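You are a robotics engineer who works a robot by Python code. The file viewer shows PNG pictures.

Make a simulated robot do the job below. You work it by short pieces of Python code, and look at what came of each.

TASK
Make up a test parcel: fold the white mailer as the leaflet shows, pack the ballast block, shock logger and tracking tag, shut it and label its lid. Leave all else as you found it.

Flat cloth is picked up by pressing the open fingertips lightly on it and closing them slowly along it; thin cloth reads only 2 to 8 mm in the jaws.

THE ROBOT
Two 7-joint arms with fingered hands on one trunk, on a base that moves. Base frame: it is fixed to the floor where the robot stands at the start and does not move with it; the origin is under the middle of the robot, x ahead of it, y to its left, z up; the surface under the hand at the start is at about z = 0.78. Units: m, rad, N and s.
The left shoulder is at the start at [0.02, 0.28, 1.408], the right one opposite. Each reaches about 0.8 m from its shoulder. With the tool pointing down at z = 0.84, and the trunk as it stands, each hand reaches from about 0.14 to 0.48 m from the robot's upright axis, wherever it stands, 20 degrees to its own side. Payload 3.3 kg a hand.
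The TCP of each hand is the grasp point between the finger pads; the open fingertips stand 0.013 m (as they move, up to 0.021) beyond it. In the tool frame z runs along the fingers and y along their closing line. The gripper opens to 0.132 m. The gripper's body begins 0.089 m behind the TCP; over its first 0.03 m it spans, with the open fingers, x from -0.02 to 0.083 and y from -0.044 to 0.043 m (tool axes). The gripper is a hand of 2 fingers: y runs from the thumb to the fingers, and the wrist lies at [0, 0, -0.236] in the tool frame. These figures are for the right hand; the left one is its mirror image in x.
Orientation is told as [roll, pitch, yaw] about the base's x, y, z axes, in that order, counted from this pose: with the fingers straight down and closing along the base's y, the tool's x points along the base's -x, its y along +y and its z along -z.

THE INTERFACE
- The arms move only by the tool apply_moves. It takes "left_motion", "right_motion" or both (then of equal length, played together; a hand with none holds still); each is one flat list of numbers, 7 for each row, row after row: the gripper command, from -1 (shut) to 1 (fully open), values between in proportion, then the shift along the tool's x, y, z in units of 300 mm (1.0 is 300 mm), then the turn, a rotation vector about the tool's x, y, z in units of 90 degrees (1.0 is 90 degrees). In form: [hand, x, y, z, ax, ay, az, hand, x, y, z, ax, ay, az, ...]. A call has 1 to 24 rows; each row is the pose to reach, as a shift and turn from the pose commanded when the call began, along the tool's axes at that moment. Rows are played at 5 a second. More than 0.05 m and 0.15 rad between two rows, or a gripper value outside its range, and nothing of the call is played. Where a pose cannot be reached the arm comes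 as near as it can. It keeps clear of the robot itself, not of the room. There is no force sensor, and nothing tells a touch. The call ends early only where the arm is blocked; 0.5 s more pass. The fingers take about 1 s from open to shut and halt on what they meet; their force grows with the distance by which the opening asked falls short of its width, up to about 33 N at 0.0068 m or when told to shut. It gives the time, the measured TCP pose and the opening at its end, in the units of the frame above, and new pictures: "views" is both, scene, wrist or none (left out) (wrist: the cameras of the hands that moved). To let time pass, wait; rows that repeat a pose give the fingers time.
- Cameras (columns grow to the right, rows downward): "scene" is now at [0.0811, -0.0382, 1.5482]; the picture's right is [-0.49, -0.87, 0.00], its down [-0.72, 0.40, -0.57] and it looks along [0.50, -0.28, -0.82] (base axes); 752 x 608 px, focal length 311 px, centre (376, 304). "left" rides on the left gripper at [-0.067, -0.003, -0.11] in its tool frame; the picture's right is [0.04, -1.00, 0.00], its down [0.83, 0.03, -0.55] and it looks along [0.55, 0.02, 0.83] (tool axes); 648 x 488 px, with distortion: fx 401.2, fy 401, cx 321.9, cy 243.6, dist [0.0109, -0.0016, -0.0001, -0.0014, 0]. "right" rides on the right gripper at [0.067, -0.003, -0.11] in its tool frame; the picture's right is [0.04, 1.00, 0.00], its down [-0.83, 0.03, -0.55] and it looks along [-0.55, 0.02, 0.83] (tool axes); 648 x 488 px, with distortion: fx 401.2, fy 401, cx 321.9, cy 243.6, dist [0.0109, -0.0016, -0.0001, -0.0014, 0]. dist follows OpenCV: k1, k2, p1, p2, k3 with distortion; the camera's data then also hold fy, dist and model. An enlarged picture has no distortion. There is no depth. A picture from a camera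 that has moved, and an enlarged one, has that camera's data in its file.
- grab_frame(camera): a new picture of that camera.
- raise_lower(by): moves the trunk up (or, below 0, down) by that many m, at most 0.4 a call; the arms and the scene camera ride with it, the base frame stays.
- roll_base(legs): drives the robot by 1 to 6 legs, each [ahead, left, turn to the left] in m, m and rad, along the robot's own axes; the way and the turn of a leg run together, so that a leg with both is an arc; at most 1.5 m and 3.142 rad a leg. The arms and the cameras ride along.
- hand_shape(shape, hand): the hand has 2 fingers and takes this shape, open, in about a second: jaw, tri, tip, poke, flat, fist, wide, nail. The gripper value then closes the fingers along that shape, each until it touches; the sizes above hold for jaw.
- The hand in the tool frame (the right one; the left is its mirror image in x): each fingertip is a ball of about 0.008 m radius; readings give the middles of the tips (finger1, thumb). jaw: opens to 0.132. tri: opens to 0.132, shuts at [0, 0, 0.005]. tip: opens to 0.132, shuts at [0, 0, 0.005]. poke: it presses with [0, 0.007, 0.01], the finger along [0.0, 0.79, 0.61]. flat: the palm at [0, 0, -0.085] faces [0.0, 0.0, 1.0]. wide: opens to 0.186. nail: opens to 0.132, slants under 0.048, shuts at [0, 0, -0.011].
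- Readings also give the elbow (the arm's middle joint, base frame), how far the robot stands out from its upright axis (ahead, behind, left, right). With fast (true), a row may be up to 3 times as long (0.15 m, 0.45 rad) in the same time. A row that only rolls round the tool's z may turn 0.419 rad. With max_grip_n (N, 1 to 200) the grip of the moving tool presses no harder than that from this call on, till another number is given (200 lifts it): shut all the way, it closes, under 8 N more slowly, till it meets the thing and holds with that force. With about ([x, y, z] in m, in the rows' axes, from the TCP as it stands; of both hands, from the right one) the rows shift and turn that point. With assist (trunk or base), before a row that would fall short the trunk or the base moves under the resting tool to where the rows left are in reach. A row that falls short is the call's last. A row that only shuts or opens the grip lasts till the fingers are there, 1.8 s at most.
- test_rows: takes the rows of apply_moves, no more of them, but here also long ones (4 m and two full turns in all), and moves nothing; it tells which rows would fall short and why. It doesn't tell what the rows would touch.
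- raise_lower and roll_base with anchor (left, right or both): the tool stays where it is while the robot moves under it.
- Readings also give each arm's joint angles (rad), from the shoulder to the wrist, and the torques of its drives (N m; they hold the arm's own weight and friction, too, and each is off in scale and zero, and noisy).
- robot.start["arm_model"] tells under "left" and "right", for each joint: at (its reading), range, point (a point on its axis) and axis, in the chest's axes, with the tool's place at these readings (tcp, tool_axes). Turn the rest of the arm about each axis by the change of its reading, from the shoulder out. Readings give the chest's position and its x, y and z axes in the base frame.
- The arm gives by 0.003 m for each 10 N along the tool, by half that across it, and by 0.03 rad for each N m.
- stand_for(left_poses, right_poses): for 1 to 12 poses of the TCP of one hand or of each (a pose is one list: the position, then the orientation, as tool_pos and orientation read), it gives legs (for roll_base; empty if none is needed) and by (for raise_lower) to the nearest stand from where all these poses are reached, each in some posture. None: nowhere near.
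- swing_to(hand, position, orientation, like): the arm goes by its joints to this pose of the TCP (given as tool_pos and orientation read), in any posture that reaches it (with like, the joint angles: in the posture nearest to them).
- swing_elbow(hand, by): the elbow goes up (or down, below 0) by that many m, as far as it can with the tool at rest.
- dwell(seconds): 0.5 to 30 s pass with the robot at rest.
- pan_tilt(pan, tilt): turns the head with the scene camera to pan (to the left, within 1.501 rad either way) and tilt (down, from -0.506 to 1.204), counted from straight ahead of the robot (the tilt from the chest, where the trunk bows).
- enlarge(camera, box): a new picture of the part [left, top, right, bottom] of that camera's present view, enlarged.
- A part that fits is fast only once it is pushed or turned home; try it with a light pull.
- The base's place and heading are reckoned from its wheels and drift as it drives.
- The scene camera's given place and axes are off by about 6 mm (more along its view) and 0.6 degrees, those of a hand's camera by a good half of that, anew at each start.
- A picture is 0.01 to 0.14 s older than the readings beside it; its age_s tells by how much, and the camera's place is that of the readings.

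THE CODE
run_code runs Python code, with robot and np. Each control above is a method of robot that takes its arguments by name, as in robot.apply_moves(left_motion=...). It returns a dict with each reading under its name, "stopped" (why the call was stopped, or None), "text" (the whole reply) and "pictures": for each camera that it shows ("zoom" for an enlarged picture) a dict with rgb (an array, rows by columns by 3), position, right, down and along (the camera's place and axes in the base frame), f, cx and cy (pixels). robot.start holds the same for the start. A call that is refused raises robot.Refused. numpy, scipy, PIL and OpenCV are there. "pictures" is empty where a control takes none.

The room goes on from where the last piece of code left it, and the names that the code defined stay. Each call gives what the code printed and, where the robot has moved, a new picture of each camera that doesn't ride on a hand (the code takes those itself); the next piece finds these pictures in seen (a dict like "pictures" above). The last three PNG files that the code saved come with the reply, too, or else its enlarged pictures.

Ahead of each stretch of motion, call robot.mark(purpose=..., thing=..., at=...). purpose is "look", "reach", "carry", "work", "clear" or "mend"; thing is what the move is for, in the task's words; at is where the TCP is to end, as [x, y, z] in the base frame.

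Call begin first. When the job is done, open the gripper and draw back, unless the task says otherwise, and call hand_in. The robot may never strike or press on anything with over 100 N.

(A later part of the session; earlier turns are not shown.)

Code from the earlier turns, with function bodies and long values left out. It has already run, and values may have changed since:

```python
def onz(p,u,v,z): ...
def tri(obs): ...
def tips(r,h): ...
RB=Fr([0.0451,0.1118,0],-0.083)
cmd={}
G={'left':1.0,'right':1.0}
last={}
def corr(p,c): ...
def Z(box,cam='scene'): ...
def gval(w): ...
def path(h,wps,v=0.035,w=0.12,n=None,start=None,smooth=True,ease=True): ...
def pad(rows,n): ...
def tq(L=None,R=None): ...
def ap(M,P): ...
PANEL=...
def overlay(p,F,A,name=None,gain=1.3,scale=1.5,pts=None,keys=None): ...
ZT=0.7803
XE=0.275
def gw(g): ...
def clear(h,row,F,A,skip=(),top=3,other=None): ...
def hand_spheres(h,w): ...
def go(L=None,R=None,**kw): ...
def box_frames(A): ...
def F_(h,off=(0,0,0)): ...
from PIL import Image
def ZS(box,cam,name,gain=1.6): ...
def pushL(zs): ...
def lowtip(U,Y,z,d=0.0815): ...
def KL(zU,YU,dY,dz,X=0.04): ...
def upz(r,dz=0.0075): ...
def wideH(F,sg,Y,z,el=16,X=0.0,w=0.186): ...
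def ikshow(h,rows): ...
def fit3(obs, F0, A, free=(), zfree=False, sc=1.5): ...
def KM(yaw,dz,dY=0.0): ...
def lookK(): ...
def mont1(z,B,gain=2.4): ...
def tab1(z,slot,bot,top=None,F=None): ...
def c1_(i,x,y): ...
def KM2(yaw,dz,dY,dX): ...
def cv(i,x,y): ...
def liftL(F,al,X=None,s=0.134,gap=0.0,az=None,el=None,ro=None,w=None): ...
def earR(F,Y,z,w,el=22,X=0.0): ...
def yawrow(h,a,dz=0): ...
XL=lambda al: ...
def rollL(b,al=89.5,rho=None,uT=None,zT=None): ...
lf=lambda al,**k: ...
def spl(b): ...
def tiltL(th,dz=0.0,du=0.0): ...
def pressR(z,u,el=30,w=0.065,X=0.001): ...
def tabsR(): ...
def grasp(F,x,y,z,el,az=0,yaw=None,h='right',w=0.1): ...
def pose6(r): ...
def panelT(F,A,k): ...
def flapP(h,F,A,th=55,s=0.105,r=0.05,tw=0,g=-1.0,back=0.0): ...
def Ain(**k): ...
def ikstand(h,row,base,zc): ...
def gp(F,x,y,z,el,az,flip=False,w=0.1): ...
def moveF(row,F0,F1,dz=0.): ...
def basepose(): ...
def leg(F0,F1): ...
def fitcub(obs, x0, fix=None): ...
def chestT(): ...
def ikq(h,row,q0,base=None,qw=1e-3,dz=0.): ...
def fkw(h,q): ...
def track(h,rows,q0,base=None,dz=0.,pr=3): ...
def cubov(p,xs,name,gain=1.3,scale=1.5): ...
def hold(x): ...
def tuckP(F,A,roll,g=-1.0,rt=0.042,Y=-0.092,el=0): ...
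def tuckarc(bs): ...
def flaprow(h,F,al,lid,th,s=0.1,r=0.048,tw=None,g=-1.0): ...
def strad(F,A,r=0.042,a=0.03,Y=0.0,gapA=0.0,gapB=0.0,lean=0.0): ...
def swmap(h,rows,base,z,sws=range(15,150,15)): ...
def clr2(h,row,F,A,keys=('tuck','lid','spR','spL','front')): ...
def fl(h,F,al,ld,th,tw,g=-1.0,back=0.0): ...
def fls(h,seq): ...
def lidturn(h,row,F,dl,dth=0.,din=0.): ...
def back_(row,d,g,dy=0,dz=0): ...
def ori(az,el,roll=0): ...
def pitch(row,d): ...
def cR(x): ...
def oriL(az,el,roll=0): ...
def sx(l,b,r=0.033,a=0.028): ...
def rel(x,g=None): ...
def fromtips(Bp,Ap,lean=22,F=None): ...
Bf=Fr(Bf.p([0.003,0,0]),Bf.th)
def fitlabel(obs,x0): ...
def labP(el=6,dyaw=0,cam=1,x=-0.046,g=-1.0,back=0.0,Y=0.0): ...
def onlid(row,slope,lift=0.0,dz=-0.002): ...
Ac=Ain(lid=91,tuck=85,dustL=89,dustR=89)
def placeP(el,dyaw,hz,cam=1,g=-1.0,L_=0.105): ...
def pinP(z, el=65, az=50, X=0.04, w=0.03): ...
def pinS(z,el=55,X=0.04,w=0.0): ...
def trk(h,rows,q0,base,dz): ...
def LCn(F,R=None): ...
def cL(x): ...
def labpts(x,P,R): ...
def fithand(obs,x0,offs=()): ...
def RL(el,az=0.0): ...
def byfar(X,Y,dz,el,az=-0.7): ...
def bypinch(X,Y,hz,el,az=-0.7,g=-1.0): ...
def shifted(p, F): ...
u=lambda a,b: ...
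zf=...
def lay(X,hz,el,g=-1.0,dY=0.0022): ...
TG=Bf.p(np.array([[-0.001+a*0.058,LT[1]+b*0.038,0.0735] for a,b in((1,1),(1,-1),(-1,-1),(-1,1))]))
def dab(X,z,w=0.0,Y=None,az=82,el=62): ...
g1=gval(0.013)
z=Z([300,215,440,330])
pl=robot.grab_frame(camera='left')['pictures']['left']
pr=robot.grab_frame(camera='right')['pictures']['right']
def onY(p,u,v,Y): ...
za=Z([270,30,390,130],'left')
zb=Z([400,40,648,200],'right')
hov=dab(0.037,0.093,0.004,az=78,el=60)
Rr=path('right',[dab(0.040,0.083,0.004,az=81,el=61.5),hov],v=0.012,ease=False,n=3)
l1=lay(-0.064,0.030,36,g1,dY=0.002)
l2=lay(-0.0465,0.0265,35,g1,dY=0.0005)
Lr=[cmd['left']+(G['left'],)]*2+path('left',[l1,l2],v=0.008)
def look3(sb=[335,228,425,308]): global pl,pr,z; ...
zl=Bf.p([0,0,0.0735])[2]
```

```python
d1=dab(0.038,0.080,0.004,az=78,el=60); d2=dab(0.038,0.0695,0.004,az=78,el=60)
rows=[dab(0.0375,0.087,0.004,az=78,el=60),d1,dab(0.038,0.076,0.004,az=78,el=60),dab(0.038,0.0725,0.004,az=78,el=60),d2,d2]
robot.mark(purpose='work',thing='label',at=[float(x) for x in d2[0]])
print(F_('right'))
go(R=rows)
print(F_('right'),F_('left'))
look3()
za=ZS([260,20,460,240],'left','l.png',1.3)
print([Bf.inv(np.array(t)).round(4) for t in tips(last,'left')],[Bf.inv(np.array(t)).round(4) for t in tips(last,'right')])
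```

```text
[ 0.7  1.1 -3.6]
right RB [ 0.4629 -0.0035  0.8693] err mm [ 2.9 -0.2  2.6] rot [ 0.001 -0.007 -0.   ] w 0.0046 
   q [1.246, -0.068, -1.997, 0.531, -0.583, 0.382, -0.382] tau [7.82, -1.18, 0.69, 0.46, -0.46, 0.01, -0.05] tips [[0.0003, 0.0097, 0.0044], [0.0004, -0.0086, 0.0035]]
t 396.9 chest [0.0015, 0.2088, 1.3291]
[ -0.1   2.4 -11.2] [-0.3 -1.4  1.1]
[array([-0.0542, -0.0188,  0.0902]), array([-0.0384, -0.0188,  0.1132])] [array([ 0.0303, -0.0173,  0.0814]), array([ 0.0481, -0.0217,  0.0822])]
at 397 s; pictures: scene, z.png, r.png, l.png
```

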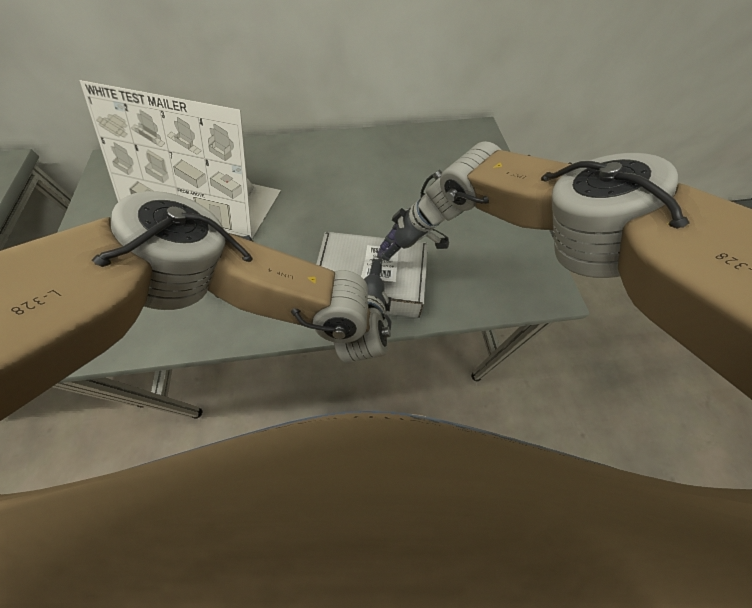

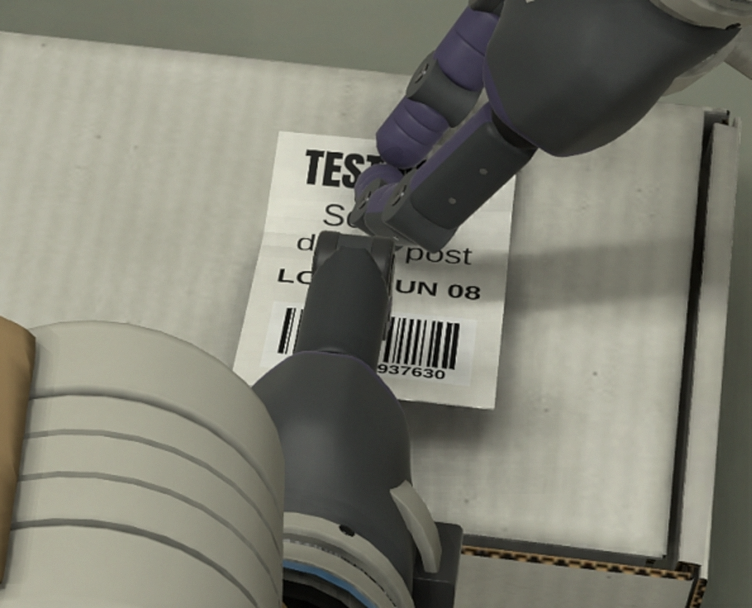

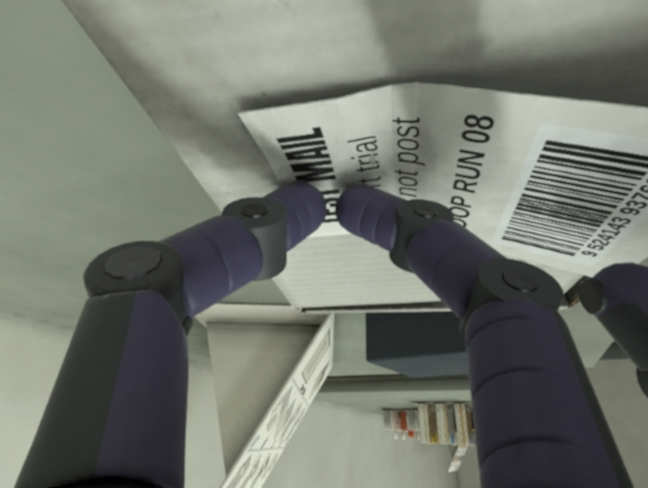

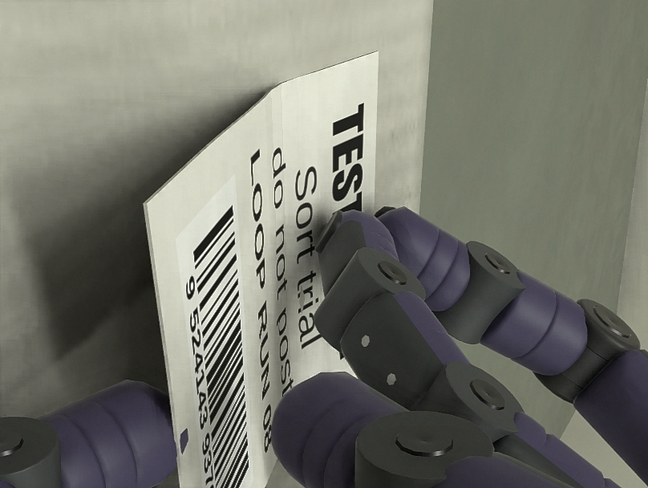

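```python
zb=ZS([220,60,460,240],'right','b.png',1.0); zc=ZS([300,110,420,200],'right','c.png',1.0); za=ZS([355,236,405,276],'scene','a.png',1.3)
for uv in [(240,111),(285,104),(330,97),(375,89),(420,82),(500,90),(580,98),(647,105)]:
    print('R',onY(pr,*uv,-0.058).round(4))
```

```text
R [ 0.0563 -0.058   0.0739]
R [ 0.0445 -0.058   0.0732]
R [ 0.0331 -0.058   0.0725]
R [ 0.0221 -0.058   0.0716]
R [ 0.0114 -0.058   0.0709]
R [-0.0058 -0.058   0.0762]
R [-0.0212 -0.058   0.081 ]
R [-0.0329 -0.058   0.0847]
at 397 s; pictures: b.png, c.png, a.png
```

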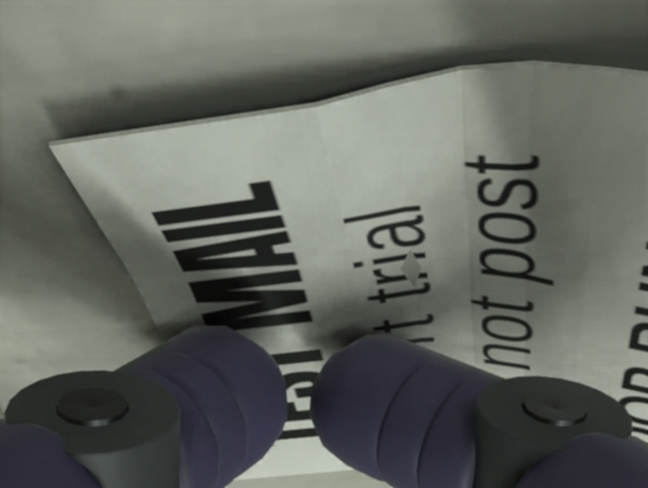

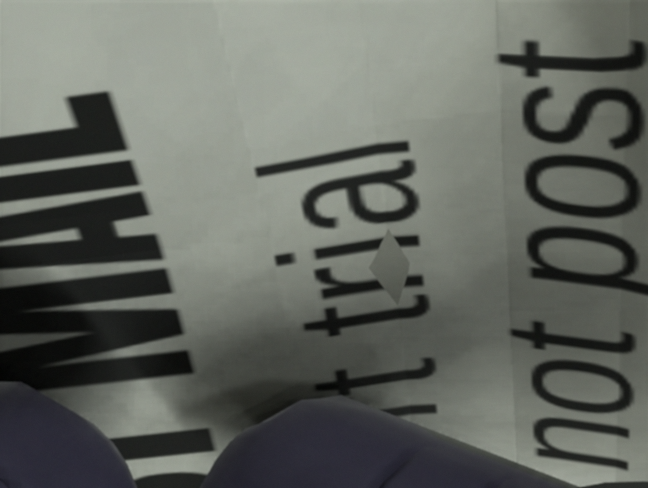

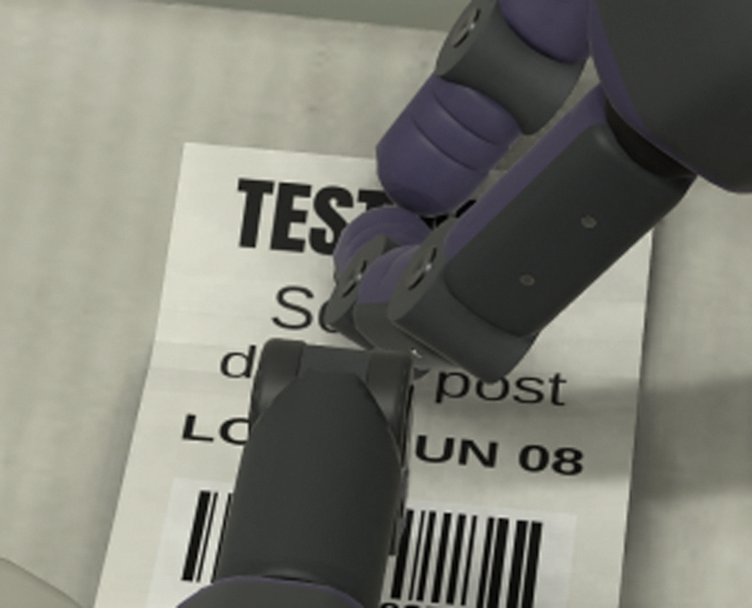

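```python
a1=dab(0.039,0.078,0.004,Y=-0.021,az=78,el=60); a2=dab(0.041,0.086,0.004,Y=-0.033,az=77,el=60)
robot.mark(purpose='work',thing='label',at=[float(x) for x in dab(0.043,0.069,0.004,Y=-0.045,az=76,el=60)[0]])
go(R=[a1,a2])
look3()
za=ZS([260,20,460,240],'left','l.png',1.3); zb=ZS([200,40,560,310],'right','r.png',1.0)
```

```text
right RB [ 0.4587 -0.0172  0.8836] err mm [-0.6 -0.6  0.4] rot [-0.    -0.003 -0.002] w 0.003 
   q [1.288, 0.042, -1.927, 0.723, -0.623, 0.281, -0.368] tau [11.63, -1.25, 1.95, -1.15, 0.52, 0.11, -0.1] tips [[0.0002, 0.0098, 0.0057], [-0.0004, -0.0123, 0.0051]]
t 397.7 chest [0.0024, 0.2085, 1.3295]
at 398 s; pictures: scene, z.png, l.png, r.png
```

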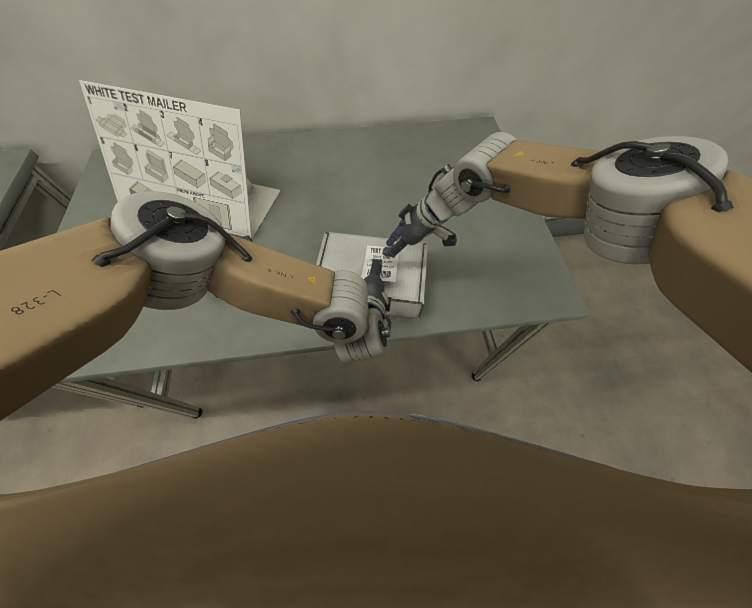

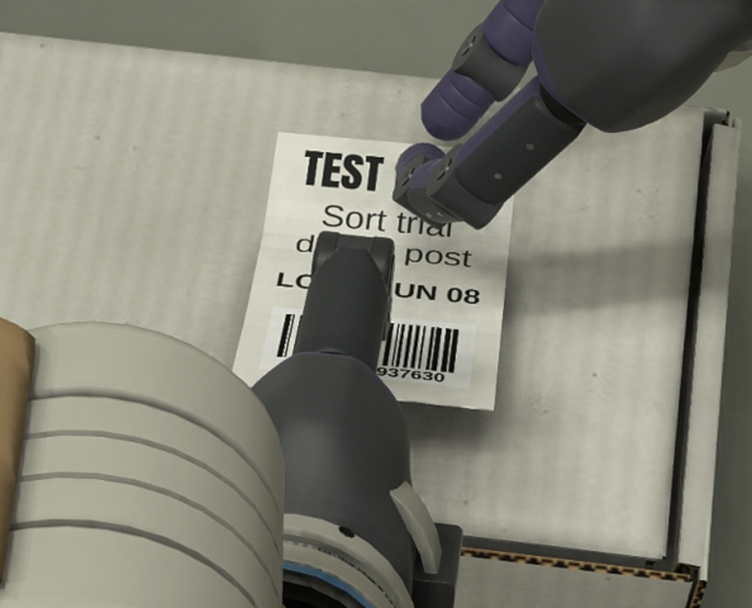

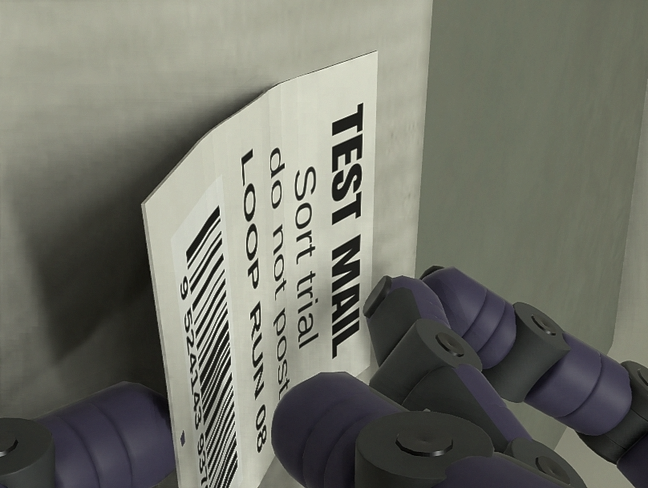

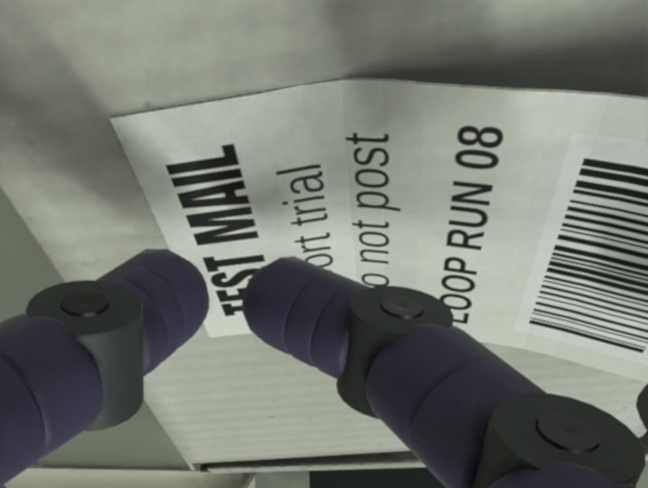

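```python
Lc=cmd['left']+(G['left'],)
for X in (0.025,0.018,0.012,0.005,0.0,-0.01,-0.02):
    print(X,[ (Y,clear('right',dab(X,0.072,0.004,Y=Y,az=76,el=58),Bf,Ac,top=6,other=Lc).split('other')[-1][:14] if 'other' in clear('right',dab(X,0.072,0.004,Y=Y,az=76,el=58),Bf,Ac,top=6,other=Lc) else '') for Y in (-0.02,-0.03,-0.04,-0.047)])
def hh(Rr,Lr):
    C,r,nm=hand_spheres('right',gw(Rr[2])); W=Rr[0]+C@Rr[1].T
    C2,r2,n2=hand_spheres('left',gw(Lr[2])); W2=Lr[0]+C2@Lr[1].T
    D=np.linalg.norm(W[:,None]-W2,axis=-1)-r[:,None]-r2; i,j=np.unravel_index(D.argmin(),D.shape); return '%s-%s %.0f'%(nm[i],n2[j],D[i,j]*1e3)
for X in (0.025,0.018,0.012,0.005,0.0,-0.01,-0.02):
    print(X,[hh(dab(X,0.072,0.004,Y=Y,az=76,el=58),Lc) for Y in (-0.02,-0.03,-0.04,-0.047)])
look3()
za=ZS([260,20,460,240],'left','l.png',1.3); zb=ZS([200,40,560,310],'right','r.png',1.0)
```

```text
0.025 [(-0.02, ' ttip 1, tdist'), (-0.03, ' ttip 8, thub2'), (-0.04, ''), (-0.047, '')]
0.018 [(-0.02, ' ttip -3, ttip'), (-0.03, ' ttip 5, tdist'), (-0.04, ''), (-0.047, '')]
0.012 [(-0.02, ' tdist -6, tti'), (-0.03, ' tdist 3, tdis'), (-0.04, ' tdist 13, thu'), (-0.047, '')]
0.005 [(-0.02, ' ttip -8, ttip'), (-0.03, ' ttip 2, tdist'), (-0.04, ' ttip 11, thub'), (-0.047, '')]
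0.0 [(-0.02, ' ttip -8, ttip'), (-0.03, ' ttip 1, tdist'), (-0.04, ' ttip 10, thub'), (-0.047, '')]
-0.01 [(-0.02, ' ttip -6, ttip'), (-0.03, ' ttip 1, tdist'), (-0.04, ' ttip 10, thub'), (-0.047, '')]
-0.02 [(-0.02, ' ftip -8, ttip'), (-0.03, ' ftip -3, ttip'), (-0.04, ' ftip 6, tdist'), (-0.047, ' ftip 13, thub')]
0.025 ['fhub1-ttip 1', 'fhub1-ttip 8', 'fhub1-ttip 17', 'fhub1-ttip 23']
0.018 ['fhub1-ttip -3', 'fhub1-ttip 5', 'fhub1-ttip 14', 'fhub1-ttip 21']
0.012 ['fhub1-tdist -6', 'fhub1-tdist 3', 'fhub1-tdist 13', 'fhub1-tdist 20']
0.005 ['fmid-ttip -8', 'fmid-ttip 2', 'fmid-ttip 11', 'fmid-ttip 18']
0.0 ['fmid-ttip -8', 'fmid-ttip 1', 'fmid-ttip 10', 'fmid-ttip 17']
-0.01 ['fmid-ttip -6', 'fmid-ttip 1', 'fhub2-ttip 10', 'fhub2-ttip 16']
-0.02 ['fhub2-ftip -8', 'fhub2-ftip -3', 'fhub2-ftip 6', 'fhub2-ftip 13']
at 398 s; pictures: z.png, l.png, r.png
```

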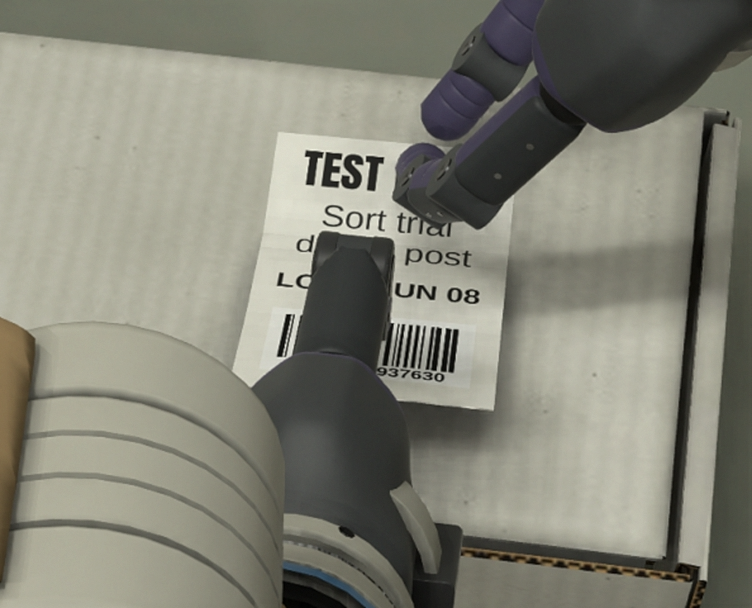

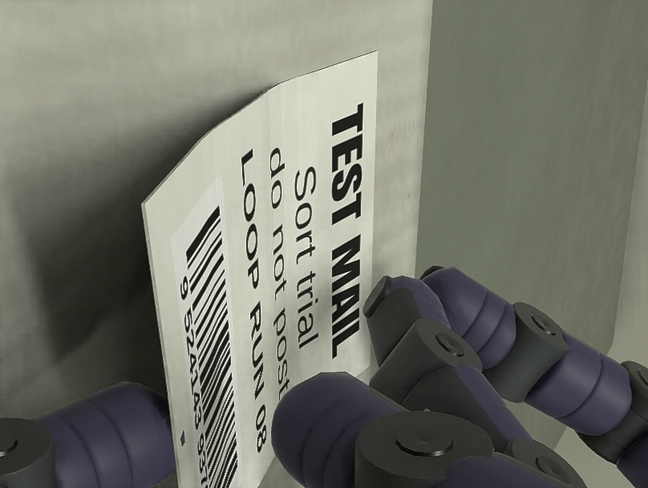

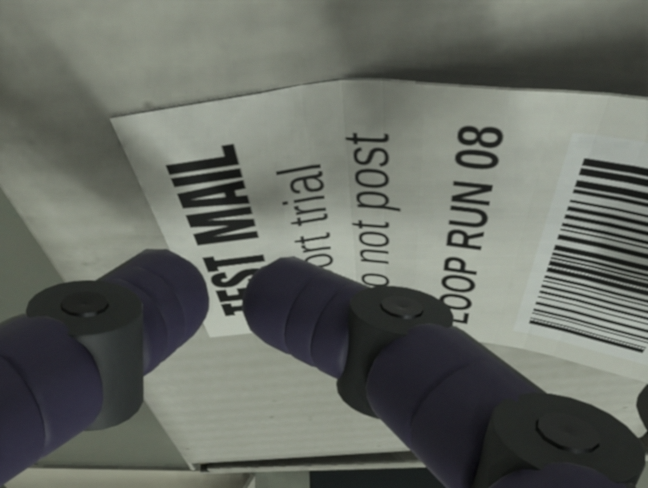

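```python
w1=lay(-0.0495,0.0255,35,g1,dY=0.0005); w2=lay(-0.0535,0.0245,35,g1,dY=0.0005)
print(clear('left',w2,Bf,Ac))
robot.mark(purpose='clear',thing='label',at=[float(x) for x in w2[0]])
go(L=[w1,w2])
look3()
za=ZS([240,20,440,260],'left','l.png',1.3); zb=ZS([200,40,648,310],'right','r.png',1.0)
print([Bf.inv(np.array(t)).round(4) for t in tips(last,'left')])
```

```text
fhub2-front 6, fhub2-tuck 7, fhub2-lid 7
left RB [0.3695 0.024  0.8861] err mm [-1.6  0.9 -0.3] rot [0.005 0.002 0.   ] w 0.0136 
   q [1.138, -0.183, -2.155, 1.377, -0.675, -1.274, -0.384] tau [10.87, -3.85, 3.91, 0.91, 0.44, -0.53, -0.01] tips [[0.0001, 0.014, 0.0047], [-0.0003, -0.014, 0.0038]]
t 399.3 chest [0.0023, 0.2099, 1.3303]
[array([-0.0622, -0.02  ,  0.088 ]), array([-0.0468, -0.0197,  0.1115])]
at 399 s; pictures: scene, z.png, l.png, r.png
```

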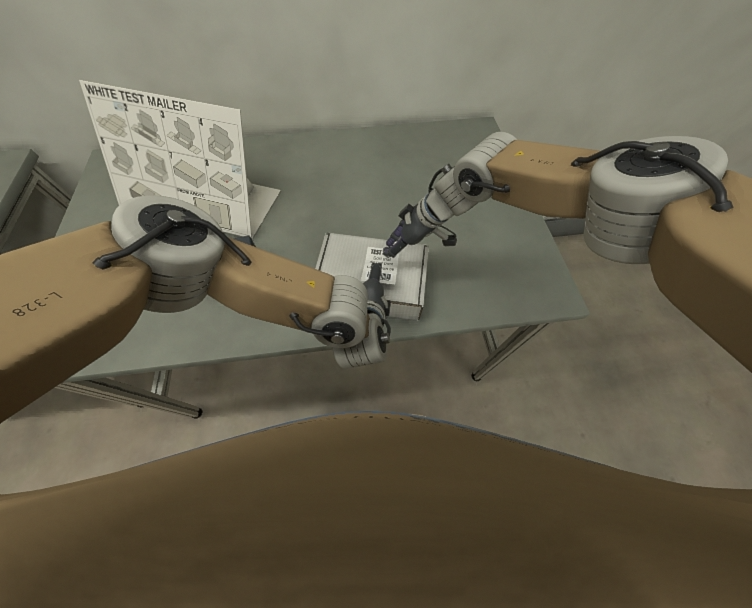

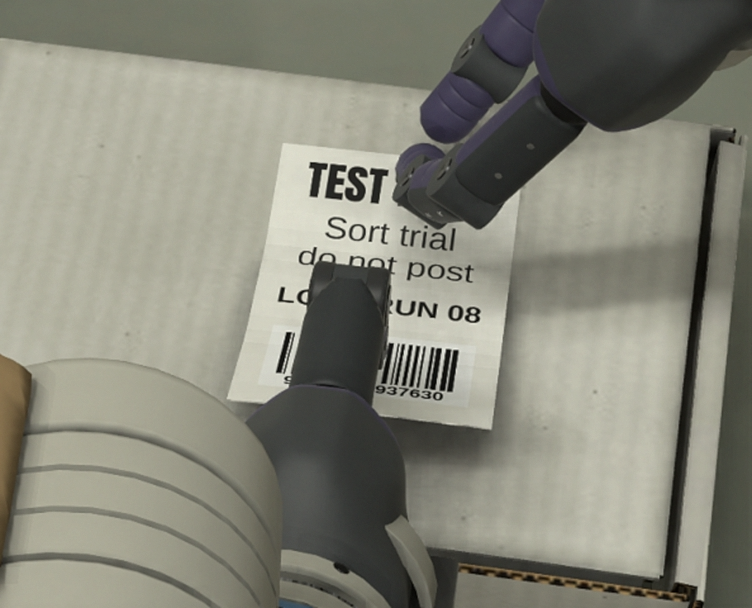

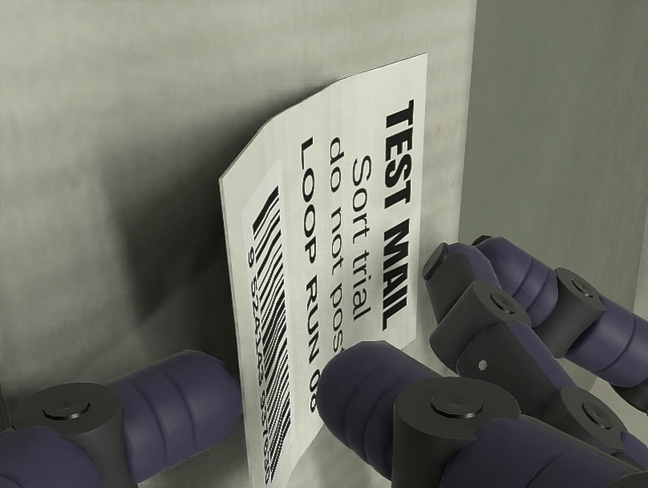

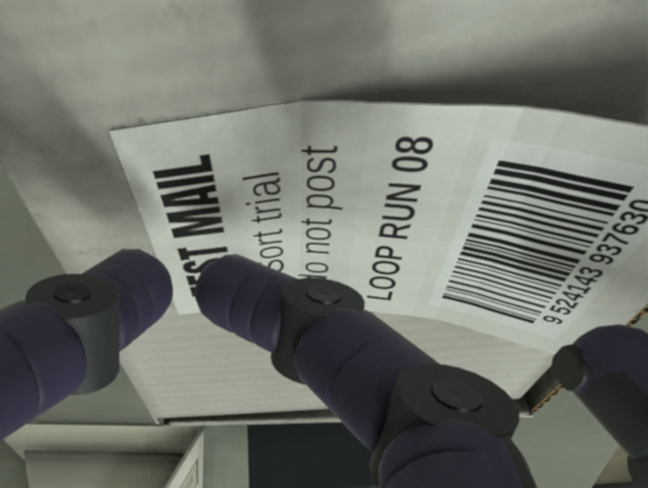

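```python
za=ZS([240,160,350,270],'left','a.png',1.5)
zc=ZS([170,120,330,330],'left','c.png',1.5)
zf=Z([300,215,440,330])
overlay(zf,Bf,Ac,name='o.png',scale=1)
print(F_('left'))
```

```text
(p, F, A, name=None, gain=1.3, scale=1.5, pts=None, keys=None)
[ 1.4 -1.5  0.2]
at 399 s; pictures: a.png, c.png, o.png
```

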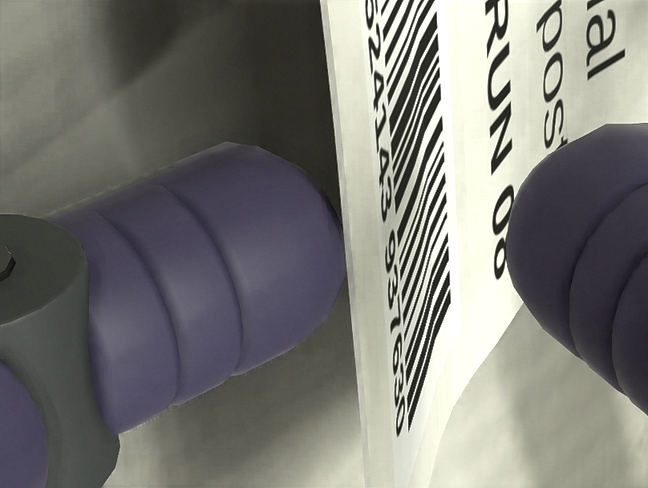

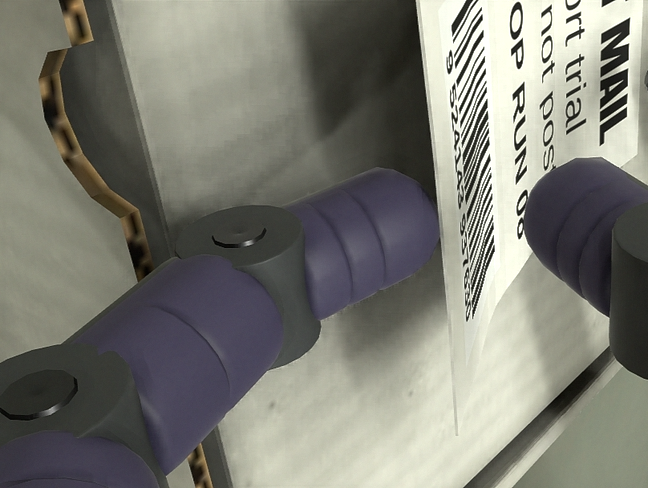

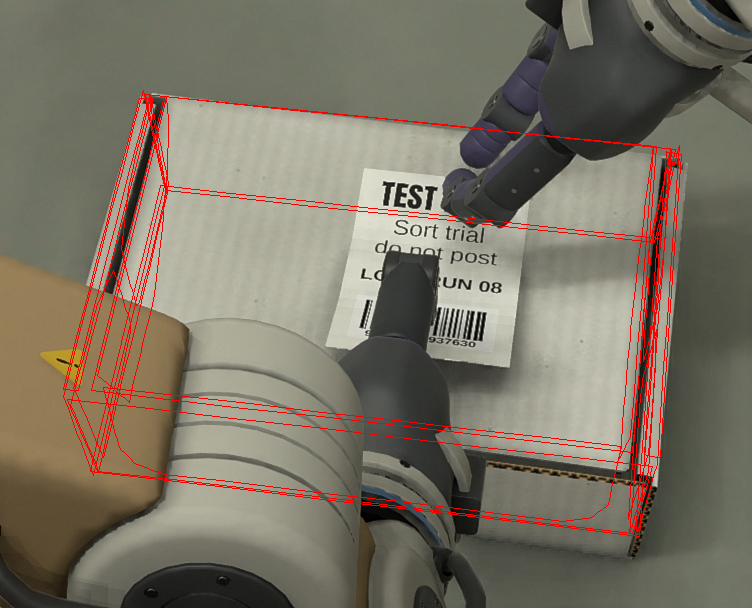

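```python
def lowtip(X,z,el,g=g1,Y=-0.0200):
    # pose by the centre of the lower fingertip (box frame as before)
    R=RL(el,-0.1); tp=np.array([0.0001,0.014,0.0047])
    r0=lay(-0.0535,0.0245,35,g,dY=0.0005); t0=r0[0]+r0[1]@tp
    return (t0+Bf.R@[X+0.0622,Y+0.02,z-0.088]-R@tp,R,g)
print(Bf.inv(cmd['left'][0]+cmd['left'][1]@[0.0001,0.014,0.0047]).round(4))
p1=lowtip(-0.0632,0.0873,41); p2=lowtip(-0.0647,0.0865,47); p3=lowtip(-0.0667,0.086,52)
for p in(p1,p2,p3): print(clear('left',p,Bf,Ac),hh(cmd['right']+(G['right'],),p))
print(tq([p1,p2,p3]))
```

```text
[-0.0604 -0.0204  0.0883]
fhub2-front 7, ftip-lid 8, fdist-lid 9 fhub1-thub2 28
ftip-lid 7, fhub2-front 9, fdist-lid 9 fhub1-thub2 26
ftip-lid 7, fdist-lid 10, fdist-tuck 10 fhub1-thub2 25
every row is in reach
at 399 s; pictures: scene
```

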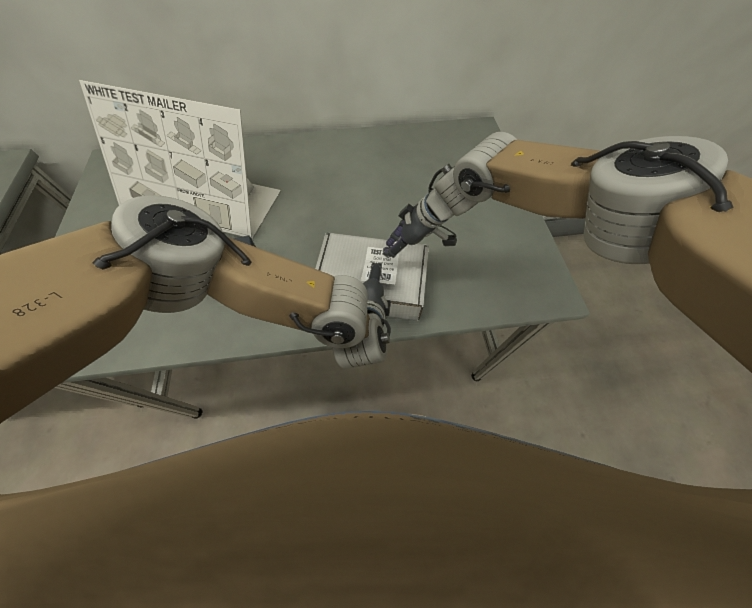

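```python
p1=lowtip(-0.0635,0.0875,41); p2=lowtip(-0.066,0.0868,47); p3=lowtip(-0.069,0.0865,52)
robot.mark(purpose='clear',thing='label',at=[float(x) for x in p3[0]])
go(L=[p1,p2,p3])
look3()
za=ZS([200,40,440,330],'left','l.png',1.3); zb=ZS([200,40,648,310],'right','r.png',1.0)
print([Bf.inv(np.array(t)).round(4) for t in tips(last,'left')],F_('left'))
```

```text
left RB [0.3667 0.0244 0.8818] err mm [-1.6  0.5 -1.2] rot [-0.001 -0.001  0.001] w 0.0144 
   q [1.138, -0.12, -1.85, 1.33, -0.949, -1.0, -0.457] tau [11.87, -4.5, 4.6, 1.39, 0.26, -0.43, 0.03] tips [[-0.0001, 0.0155, 0.0049], [-0.0003, -0.014, 0.0038]]
t 400.4 chest [0.0027, 0.2098, 1.3303]
[array([-0.0699, -0.0202,  0.0845]), array([-0.0474, -0.02  ,  0.1035])] [-1.1  0.   2.7]
at 400 s; pictures: scene, z.png, l.png, r.png
```

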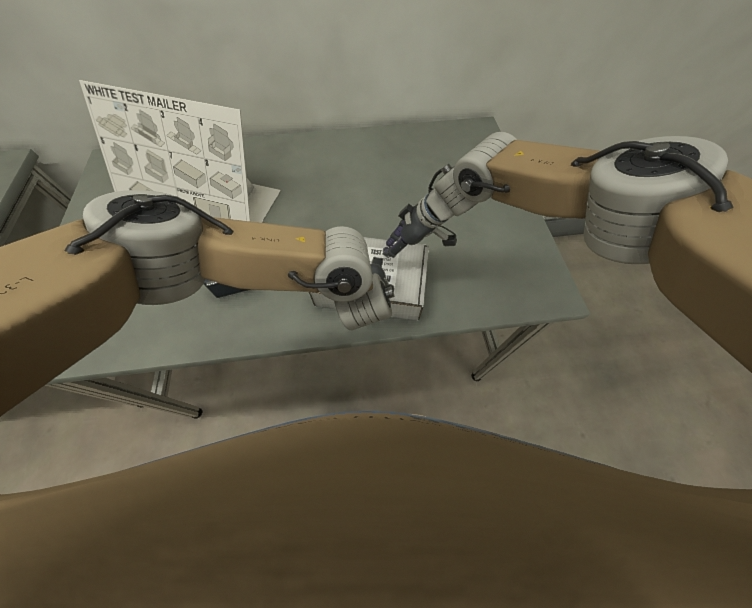

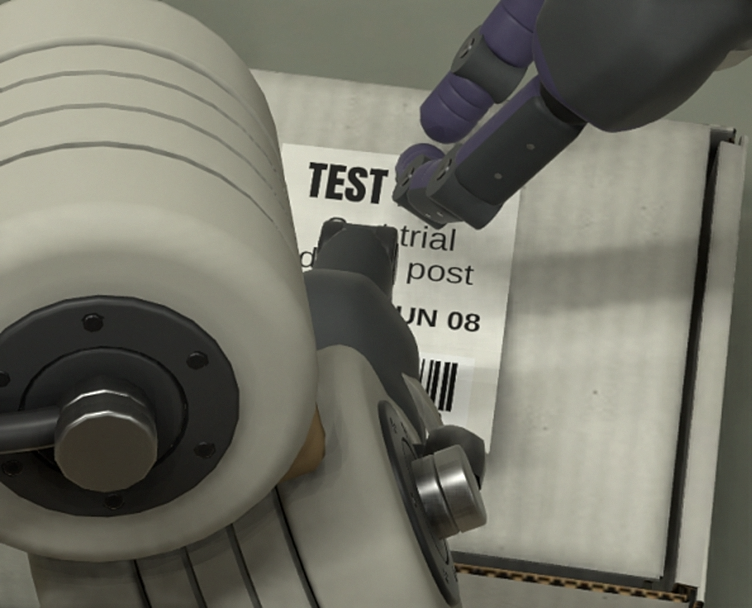

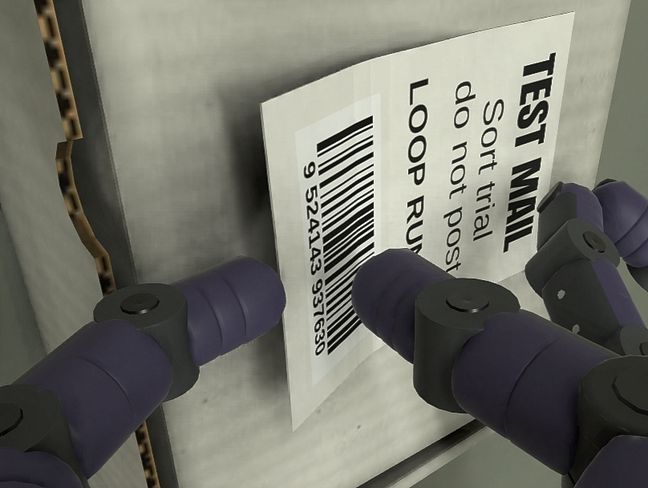

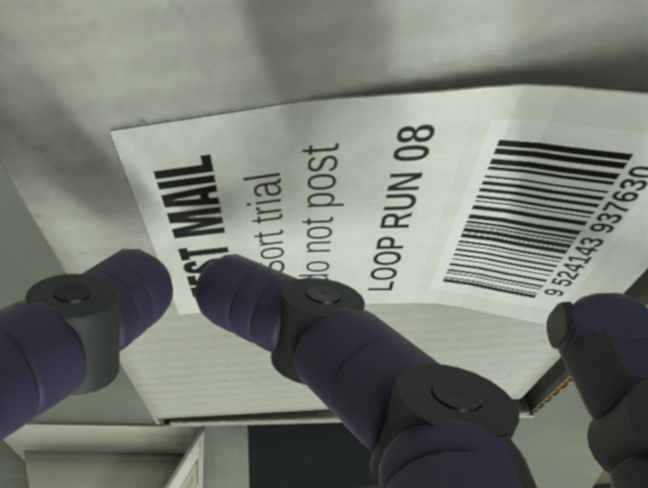

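```python
p4=lowtip(-0.075,0.0875,53); p5=lowtip(-0.084,0.091,54); p6=lowtip(-0.095,0.098,55)
for p in(p4,p5,p6): print(clear('left',p,Bf,Ac))
robot.mark(purpose='clear',thing='label',at=[float(x) for x in p6[0]])
go(L=[p4,p5,p6])
look3()
za=ZS([200,40,500,330],'left','l.png',1.3); zb=ZS([200,40,648,310],'right','r.png',1.0)
print([Bf.inv(np.array(t)).round(4) for t in tips(last,'left')],F_('left'))
```

```text
ftip-lid 8, ftip-tuck 9, fdist-front 11
ftip-front 11, ftip-tuck 13, ftip-lid 13
ftip-front 19, ftip-tuck 23, ftip-lid 23
left RB [0.3425 0.0315 0.8931] err mm [-1.5  0.8 -1. ] rot [-0.003 -0.002 -0.005] w 0.0144 
   q [1.112, -0.106, -1.747, 1.419, -1.155, -1.035, -0.346] tau [10.78, -4.3, 4.48, 1.65, 0.19, -0.4, 0.0] tips [[-0.0001, 0.0155, 0.0049], [-0.0003, -0.014, 0.0038]]
t 401.3 chest [0.0024, 0.21, 1.3303]
[array([-0.0959, -0.0199,  0.0963]), array([-0.0724, -0.0198,  0.1142])] [-0.5 -0.1  1.6]
at 401 s; pictures: scene, z.png, l.png, r.png
```

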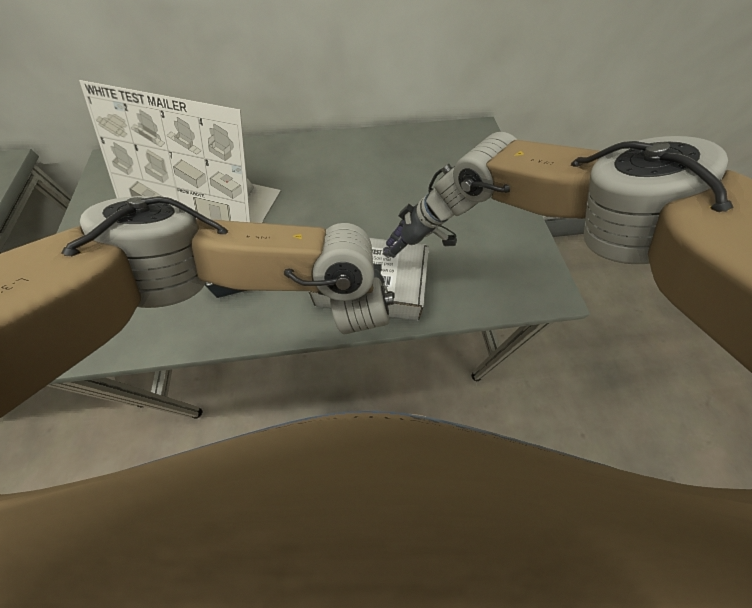

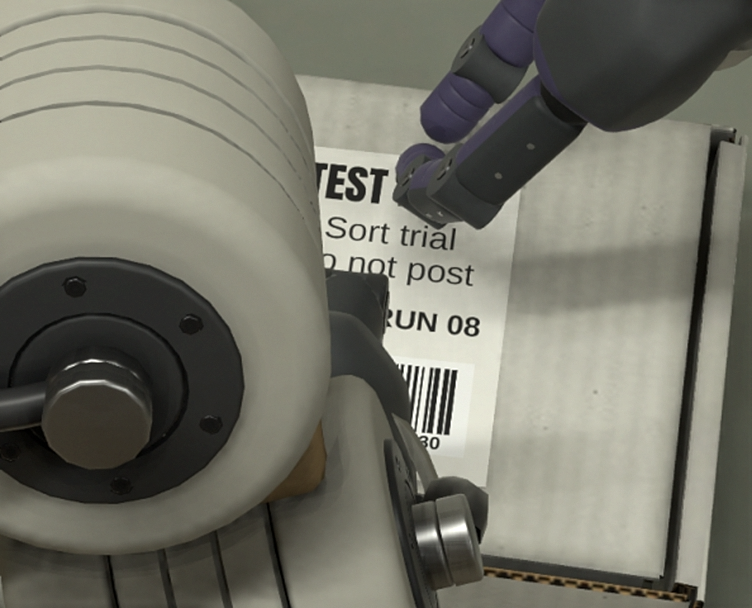

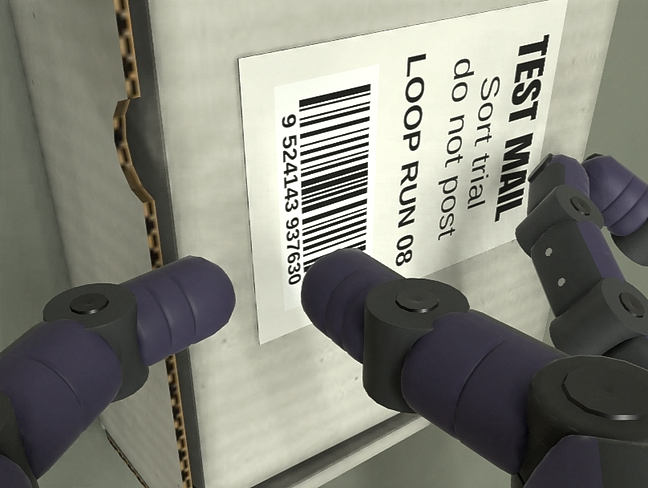

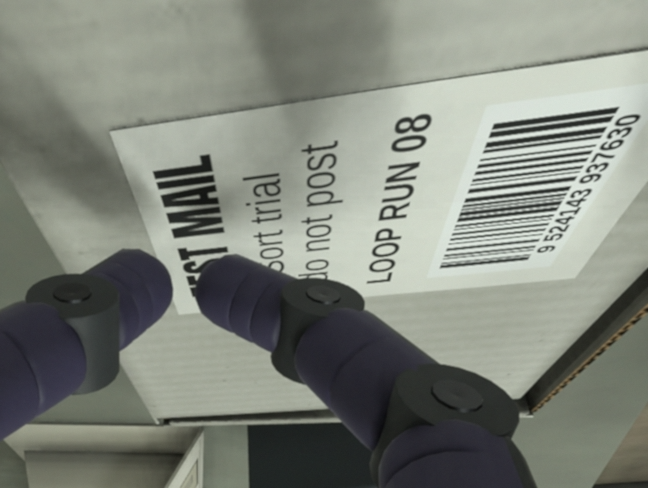

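```python
zl=lambda z_: Bf.p([0,0,z_])[2]
print('FR',Bf.inv(onz(zb,110,131,zl(0.0735))).round(4),'FL',Bf.inv(onz(zb,178,315,zl(0.0735))).round(4),'NL',Bf.inv(onz(zb,577,277,zl(0.0715))).round(4))
print('NL',Bf.inv(onz(za,238,58,zl(0.0715))).round(4),'NR',Bf.inv(onz(za,260,345,zl(0.0715))).round(4))
X,res=tri([(zb,577,277),(za,238,58)]); print('NL tri',Bf.inv(X).round(4),res)
X,res=tri([(z,487,485),(za,260,345)]); print('NR tri',Bf.inv(X).round(4),res)
zf=Z([300,215,440,330]); overlay(zf,Bf,Ac,name='o.png',scale=1.5,keys=['lid'])
print(Ac); M=box_frames(Ac); print(PANEL['lid']); print(ap(M['lid'],[list(q)+[0] if len(q)==2 else list(q) for q in PANEL['lid']]) if False else M['lid'].round(4))
print('XE',XE,'ZT',ZT, 'Bf in RB',RB.inv(Bf.p([0,0,0])))
```

```text
FR [ 0.0496 -0.0614  0.0735] FL [0.0502 0.0139 0.0735] NL [-0.0618  0.0119  0.0715]
NL [-0.0648  0.0181  0.0715] NR [-0.0643 -0.0573  0.0715]
NL tri [-0.0638  0.0172  0.0689] [np.float64(0.0006974867451518948), np.float64(0.0006974867451517374)]
NR tri [-0.0615 -0.0604  0.0678] [np.float64(0.00042935723429662404), np.float64(0.00042935723429667283)]
{'front': np.float64(87.61604217296097), 'back': np.float64(89.69463314162145), 'lid': 91, 'beR': 90, 'feR': 90, 'sideR': 90, 'feL': 90, 'beL': 90, 'b1R': 82, 'b2R': 97.5, 'sideL': 90, 'b1L': 82, 'b2L': 98, 'tuck': 85, 'dustL': 89, 'dustR': 89}
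[(0.155, -0.115), (0.314, -0.115), (0.314, 0.115), (0.155, 0.115)]
[[-0.9999  0.      0.0121  0.2374]
 [ 0.      1.      0.      0.    ]
 [-0.0121  0.     -0.9999  0.0719]
 [ 0.      0.      0.      1.    ]]
XE 0.275 ZT 0.7803 Bf in RB [0.4307 0.0276 0.7839]
at 401 s; pictures: o.png
```

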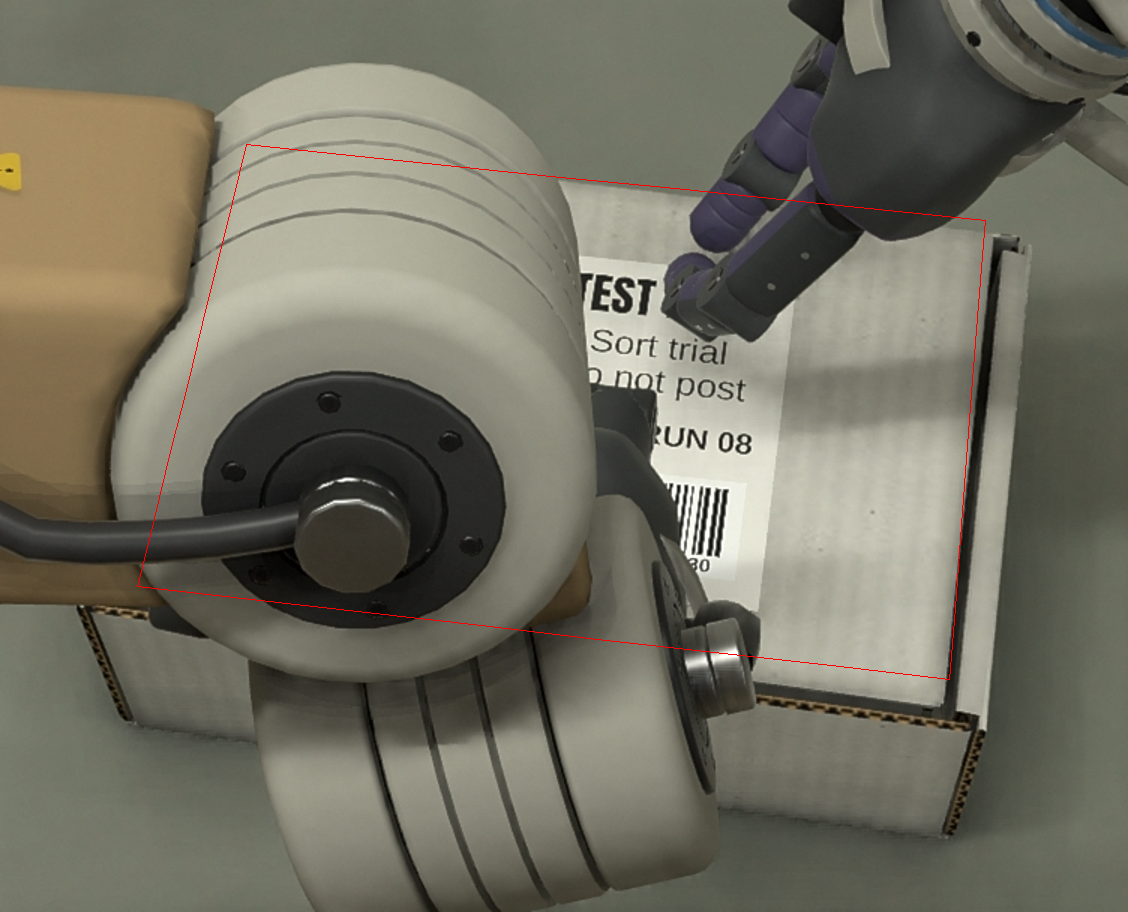

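```python
sc=corr(robot.grab_frame(camera='scene')['pictures']['scene'],'scene')
print('dispenser foot',RB.inv(onz(sc,218,298,ZT)).round(3),RB.inv(onz(sc,256,290,ZT)).round(3),' base',basepose() if callable(basepose) else basepose, RB.inv(np.r_[last['robot x, y, heading'][:2],0]))
go_=gval(0.10)
Lw=[(RB.p([0.325,0.07,0.935]),RL(56,-0.1),gval(0.04)),(RB.p([0.30,0.20,1.00]),RL(58,-0.1),go_)]
Lr=path('left',Lw,v=0.04)
print(len(Lr),tq(Lr))
zs=lambda X: 0.072+X*0.0353
W_=0.007
def press_rows(X,Y,az=76,el=60,dep=0.0045,dw=2):
    z0=zs(X); return [dab(X,z0+0.004,W_,Y,az,el),dab(X,z0-0.001,W_,Y,az,el)]+[dab(X,z0-dep,W_,Y,az,el)]*dw+[dab(X,z0+0.005,W_,Y,az,el)]
SP=[(-0.0065,-0.0215),(-0.044,-0.0215),(-0.044,-0.0495),(-0.0065,-0.0495),(0.031,-0.0495),(0.031,-0.0215),(0.031,0.0065),(-0.0065,0.0065),(-0.044,0.0065)]
for X,Y in SP:
    r_=press_rows(X,Y)[2]; print(X,Y,tq(None,[r_]),clear('right',r_,Bf,Ac,skip=('ftip','ttip'),top=2))
```

```text
dispenser foot [0.44  0.411 0.78 ] [0.45  0.319 0.78 ]  base <Fr object at 0x7fdcc418f6b0> [-0.056   0.0945  0.    ]
7 every row is in reach
-0.0065 -0.0215 every row is in reach tdist-lid 3, fdist-lid 4
-0.044 -0.0215 every row is in reach tdist-lid 2, fdist-lid 3
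-0.044 -0.0495 every row is in reach tdist-lid 2, fdist-lid 3
-0.0065 -0.0495 every row is in reach tdist-lid 3, fdist-lid 4
0.031 -0.0495 every row is in reach tdist-lid 4, fdist-lid 5
0.031 -0.0215 every row is in reach tdist-lid 4, fdist-lid 5
0.031 0.0065 every row is in reach tdist-lid 4, fdist-lid 5
-0.0065 0.0065 every row is in reach tdist-lid 3, fdist-lid 4
-0.044 0.0065 every row is in reach tdist-lid 2, fdist-lid 3
at 401 s; pictures: scene
```

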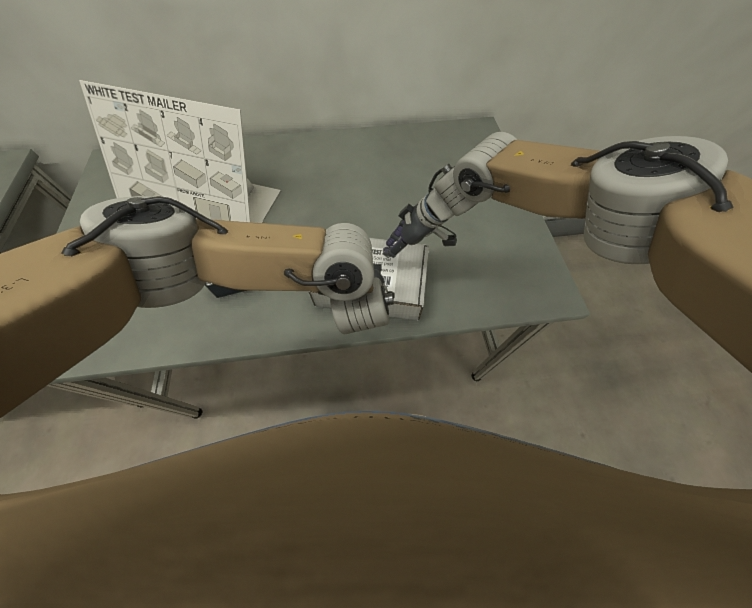

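```python
def hop(a,b,h=0.009):
    X=(a[0]+b[0])/2;Y=(a[1]+b[1])/2; return [dab(X,zs(X)+h,W_,Y,76,60)]
Rc=cmd['right']+(G['right'],)
Rr=[Rc]*3+[dab(0.030,0.086,W_,-0.030,76.5,60),dab(0.010,0.084,W_,-0.025,76,60),dab(-0.004,0.080,W_,-0.022,76,60)]+press_rows(*SP[0])[:-1]
for i in range(len(Rr)): print(hh(Rr[i],Lr[min(i,len(Lr)-1)]),end='; ')
print([clear('left',r,Bf,Ac,top=1) for r in Lr[:4]])
robot.mark(purpose='work',thing='label',at=[float(x) for x in Rr[-1][0]])
go(L=Lr,R=Rr)
print(F_('right'),[Bf.inv(np.array(t)).round(4) for t in tips(last,'right')])
look3([300,215,440,330])
```

```text
fhub1-thub2 59; fhub1-ttip 80; fhub1-ttip 108; fhub1-ttip 128; fhub1-ttip 148; fhub1-ttip 176; palm-ttip 192; palm-ttip 194; palm-ttip 195; palm-ttip 195; ['ftip-front 34', 'ftip-front 61', 'ftip-front 86', 'ftip-front 108']
left RB [0.2982 0.1996 1.    ] err mm [-1.8 -0.4  0. ] rot [ 0.004 -0.001 -0.001] w 0.0983 
   q [1.82, 0.037, -2.206, 2.407, -1.3, -0.733, 0.667] tau [10.97, -0.74, 2.96, 1.05, -0.48, -0.28, 0.04] tips [[0.0001, 0.0579, 0.0049], [-0.0006, -0.0585, 0.0048]]
right RB [0.4168 0.0074 0.8691] err mm [0.2 0.1 4.6] rot [ 0.    -0.008  0.001] w 0.0095 
   q [1.243, 0.138, -1.874, 1.028, -0.597, 0.033, -0.295] tau [6.72, -0.75, 0.67, 1.43, -0.68, 0.15, 0.01] tips [[-0.0003, 0.0117, 0.0054], [0.0002, -0.0115, 0.0044]]
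t 403.8 chest [0.0016, 0.2097, 1.3299]
[ -0.4   2.9 -13. ] [array([-0.0185, -0.0175,  0.0806]), array([ 0.0038, -0.024 ,  0.0814])]
at 404 s; pictures: scene, z.png, l.png, r.png
```

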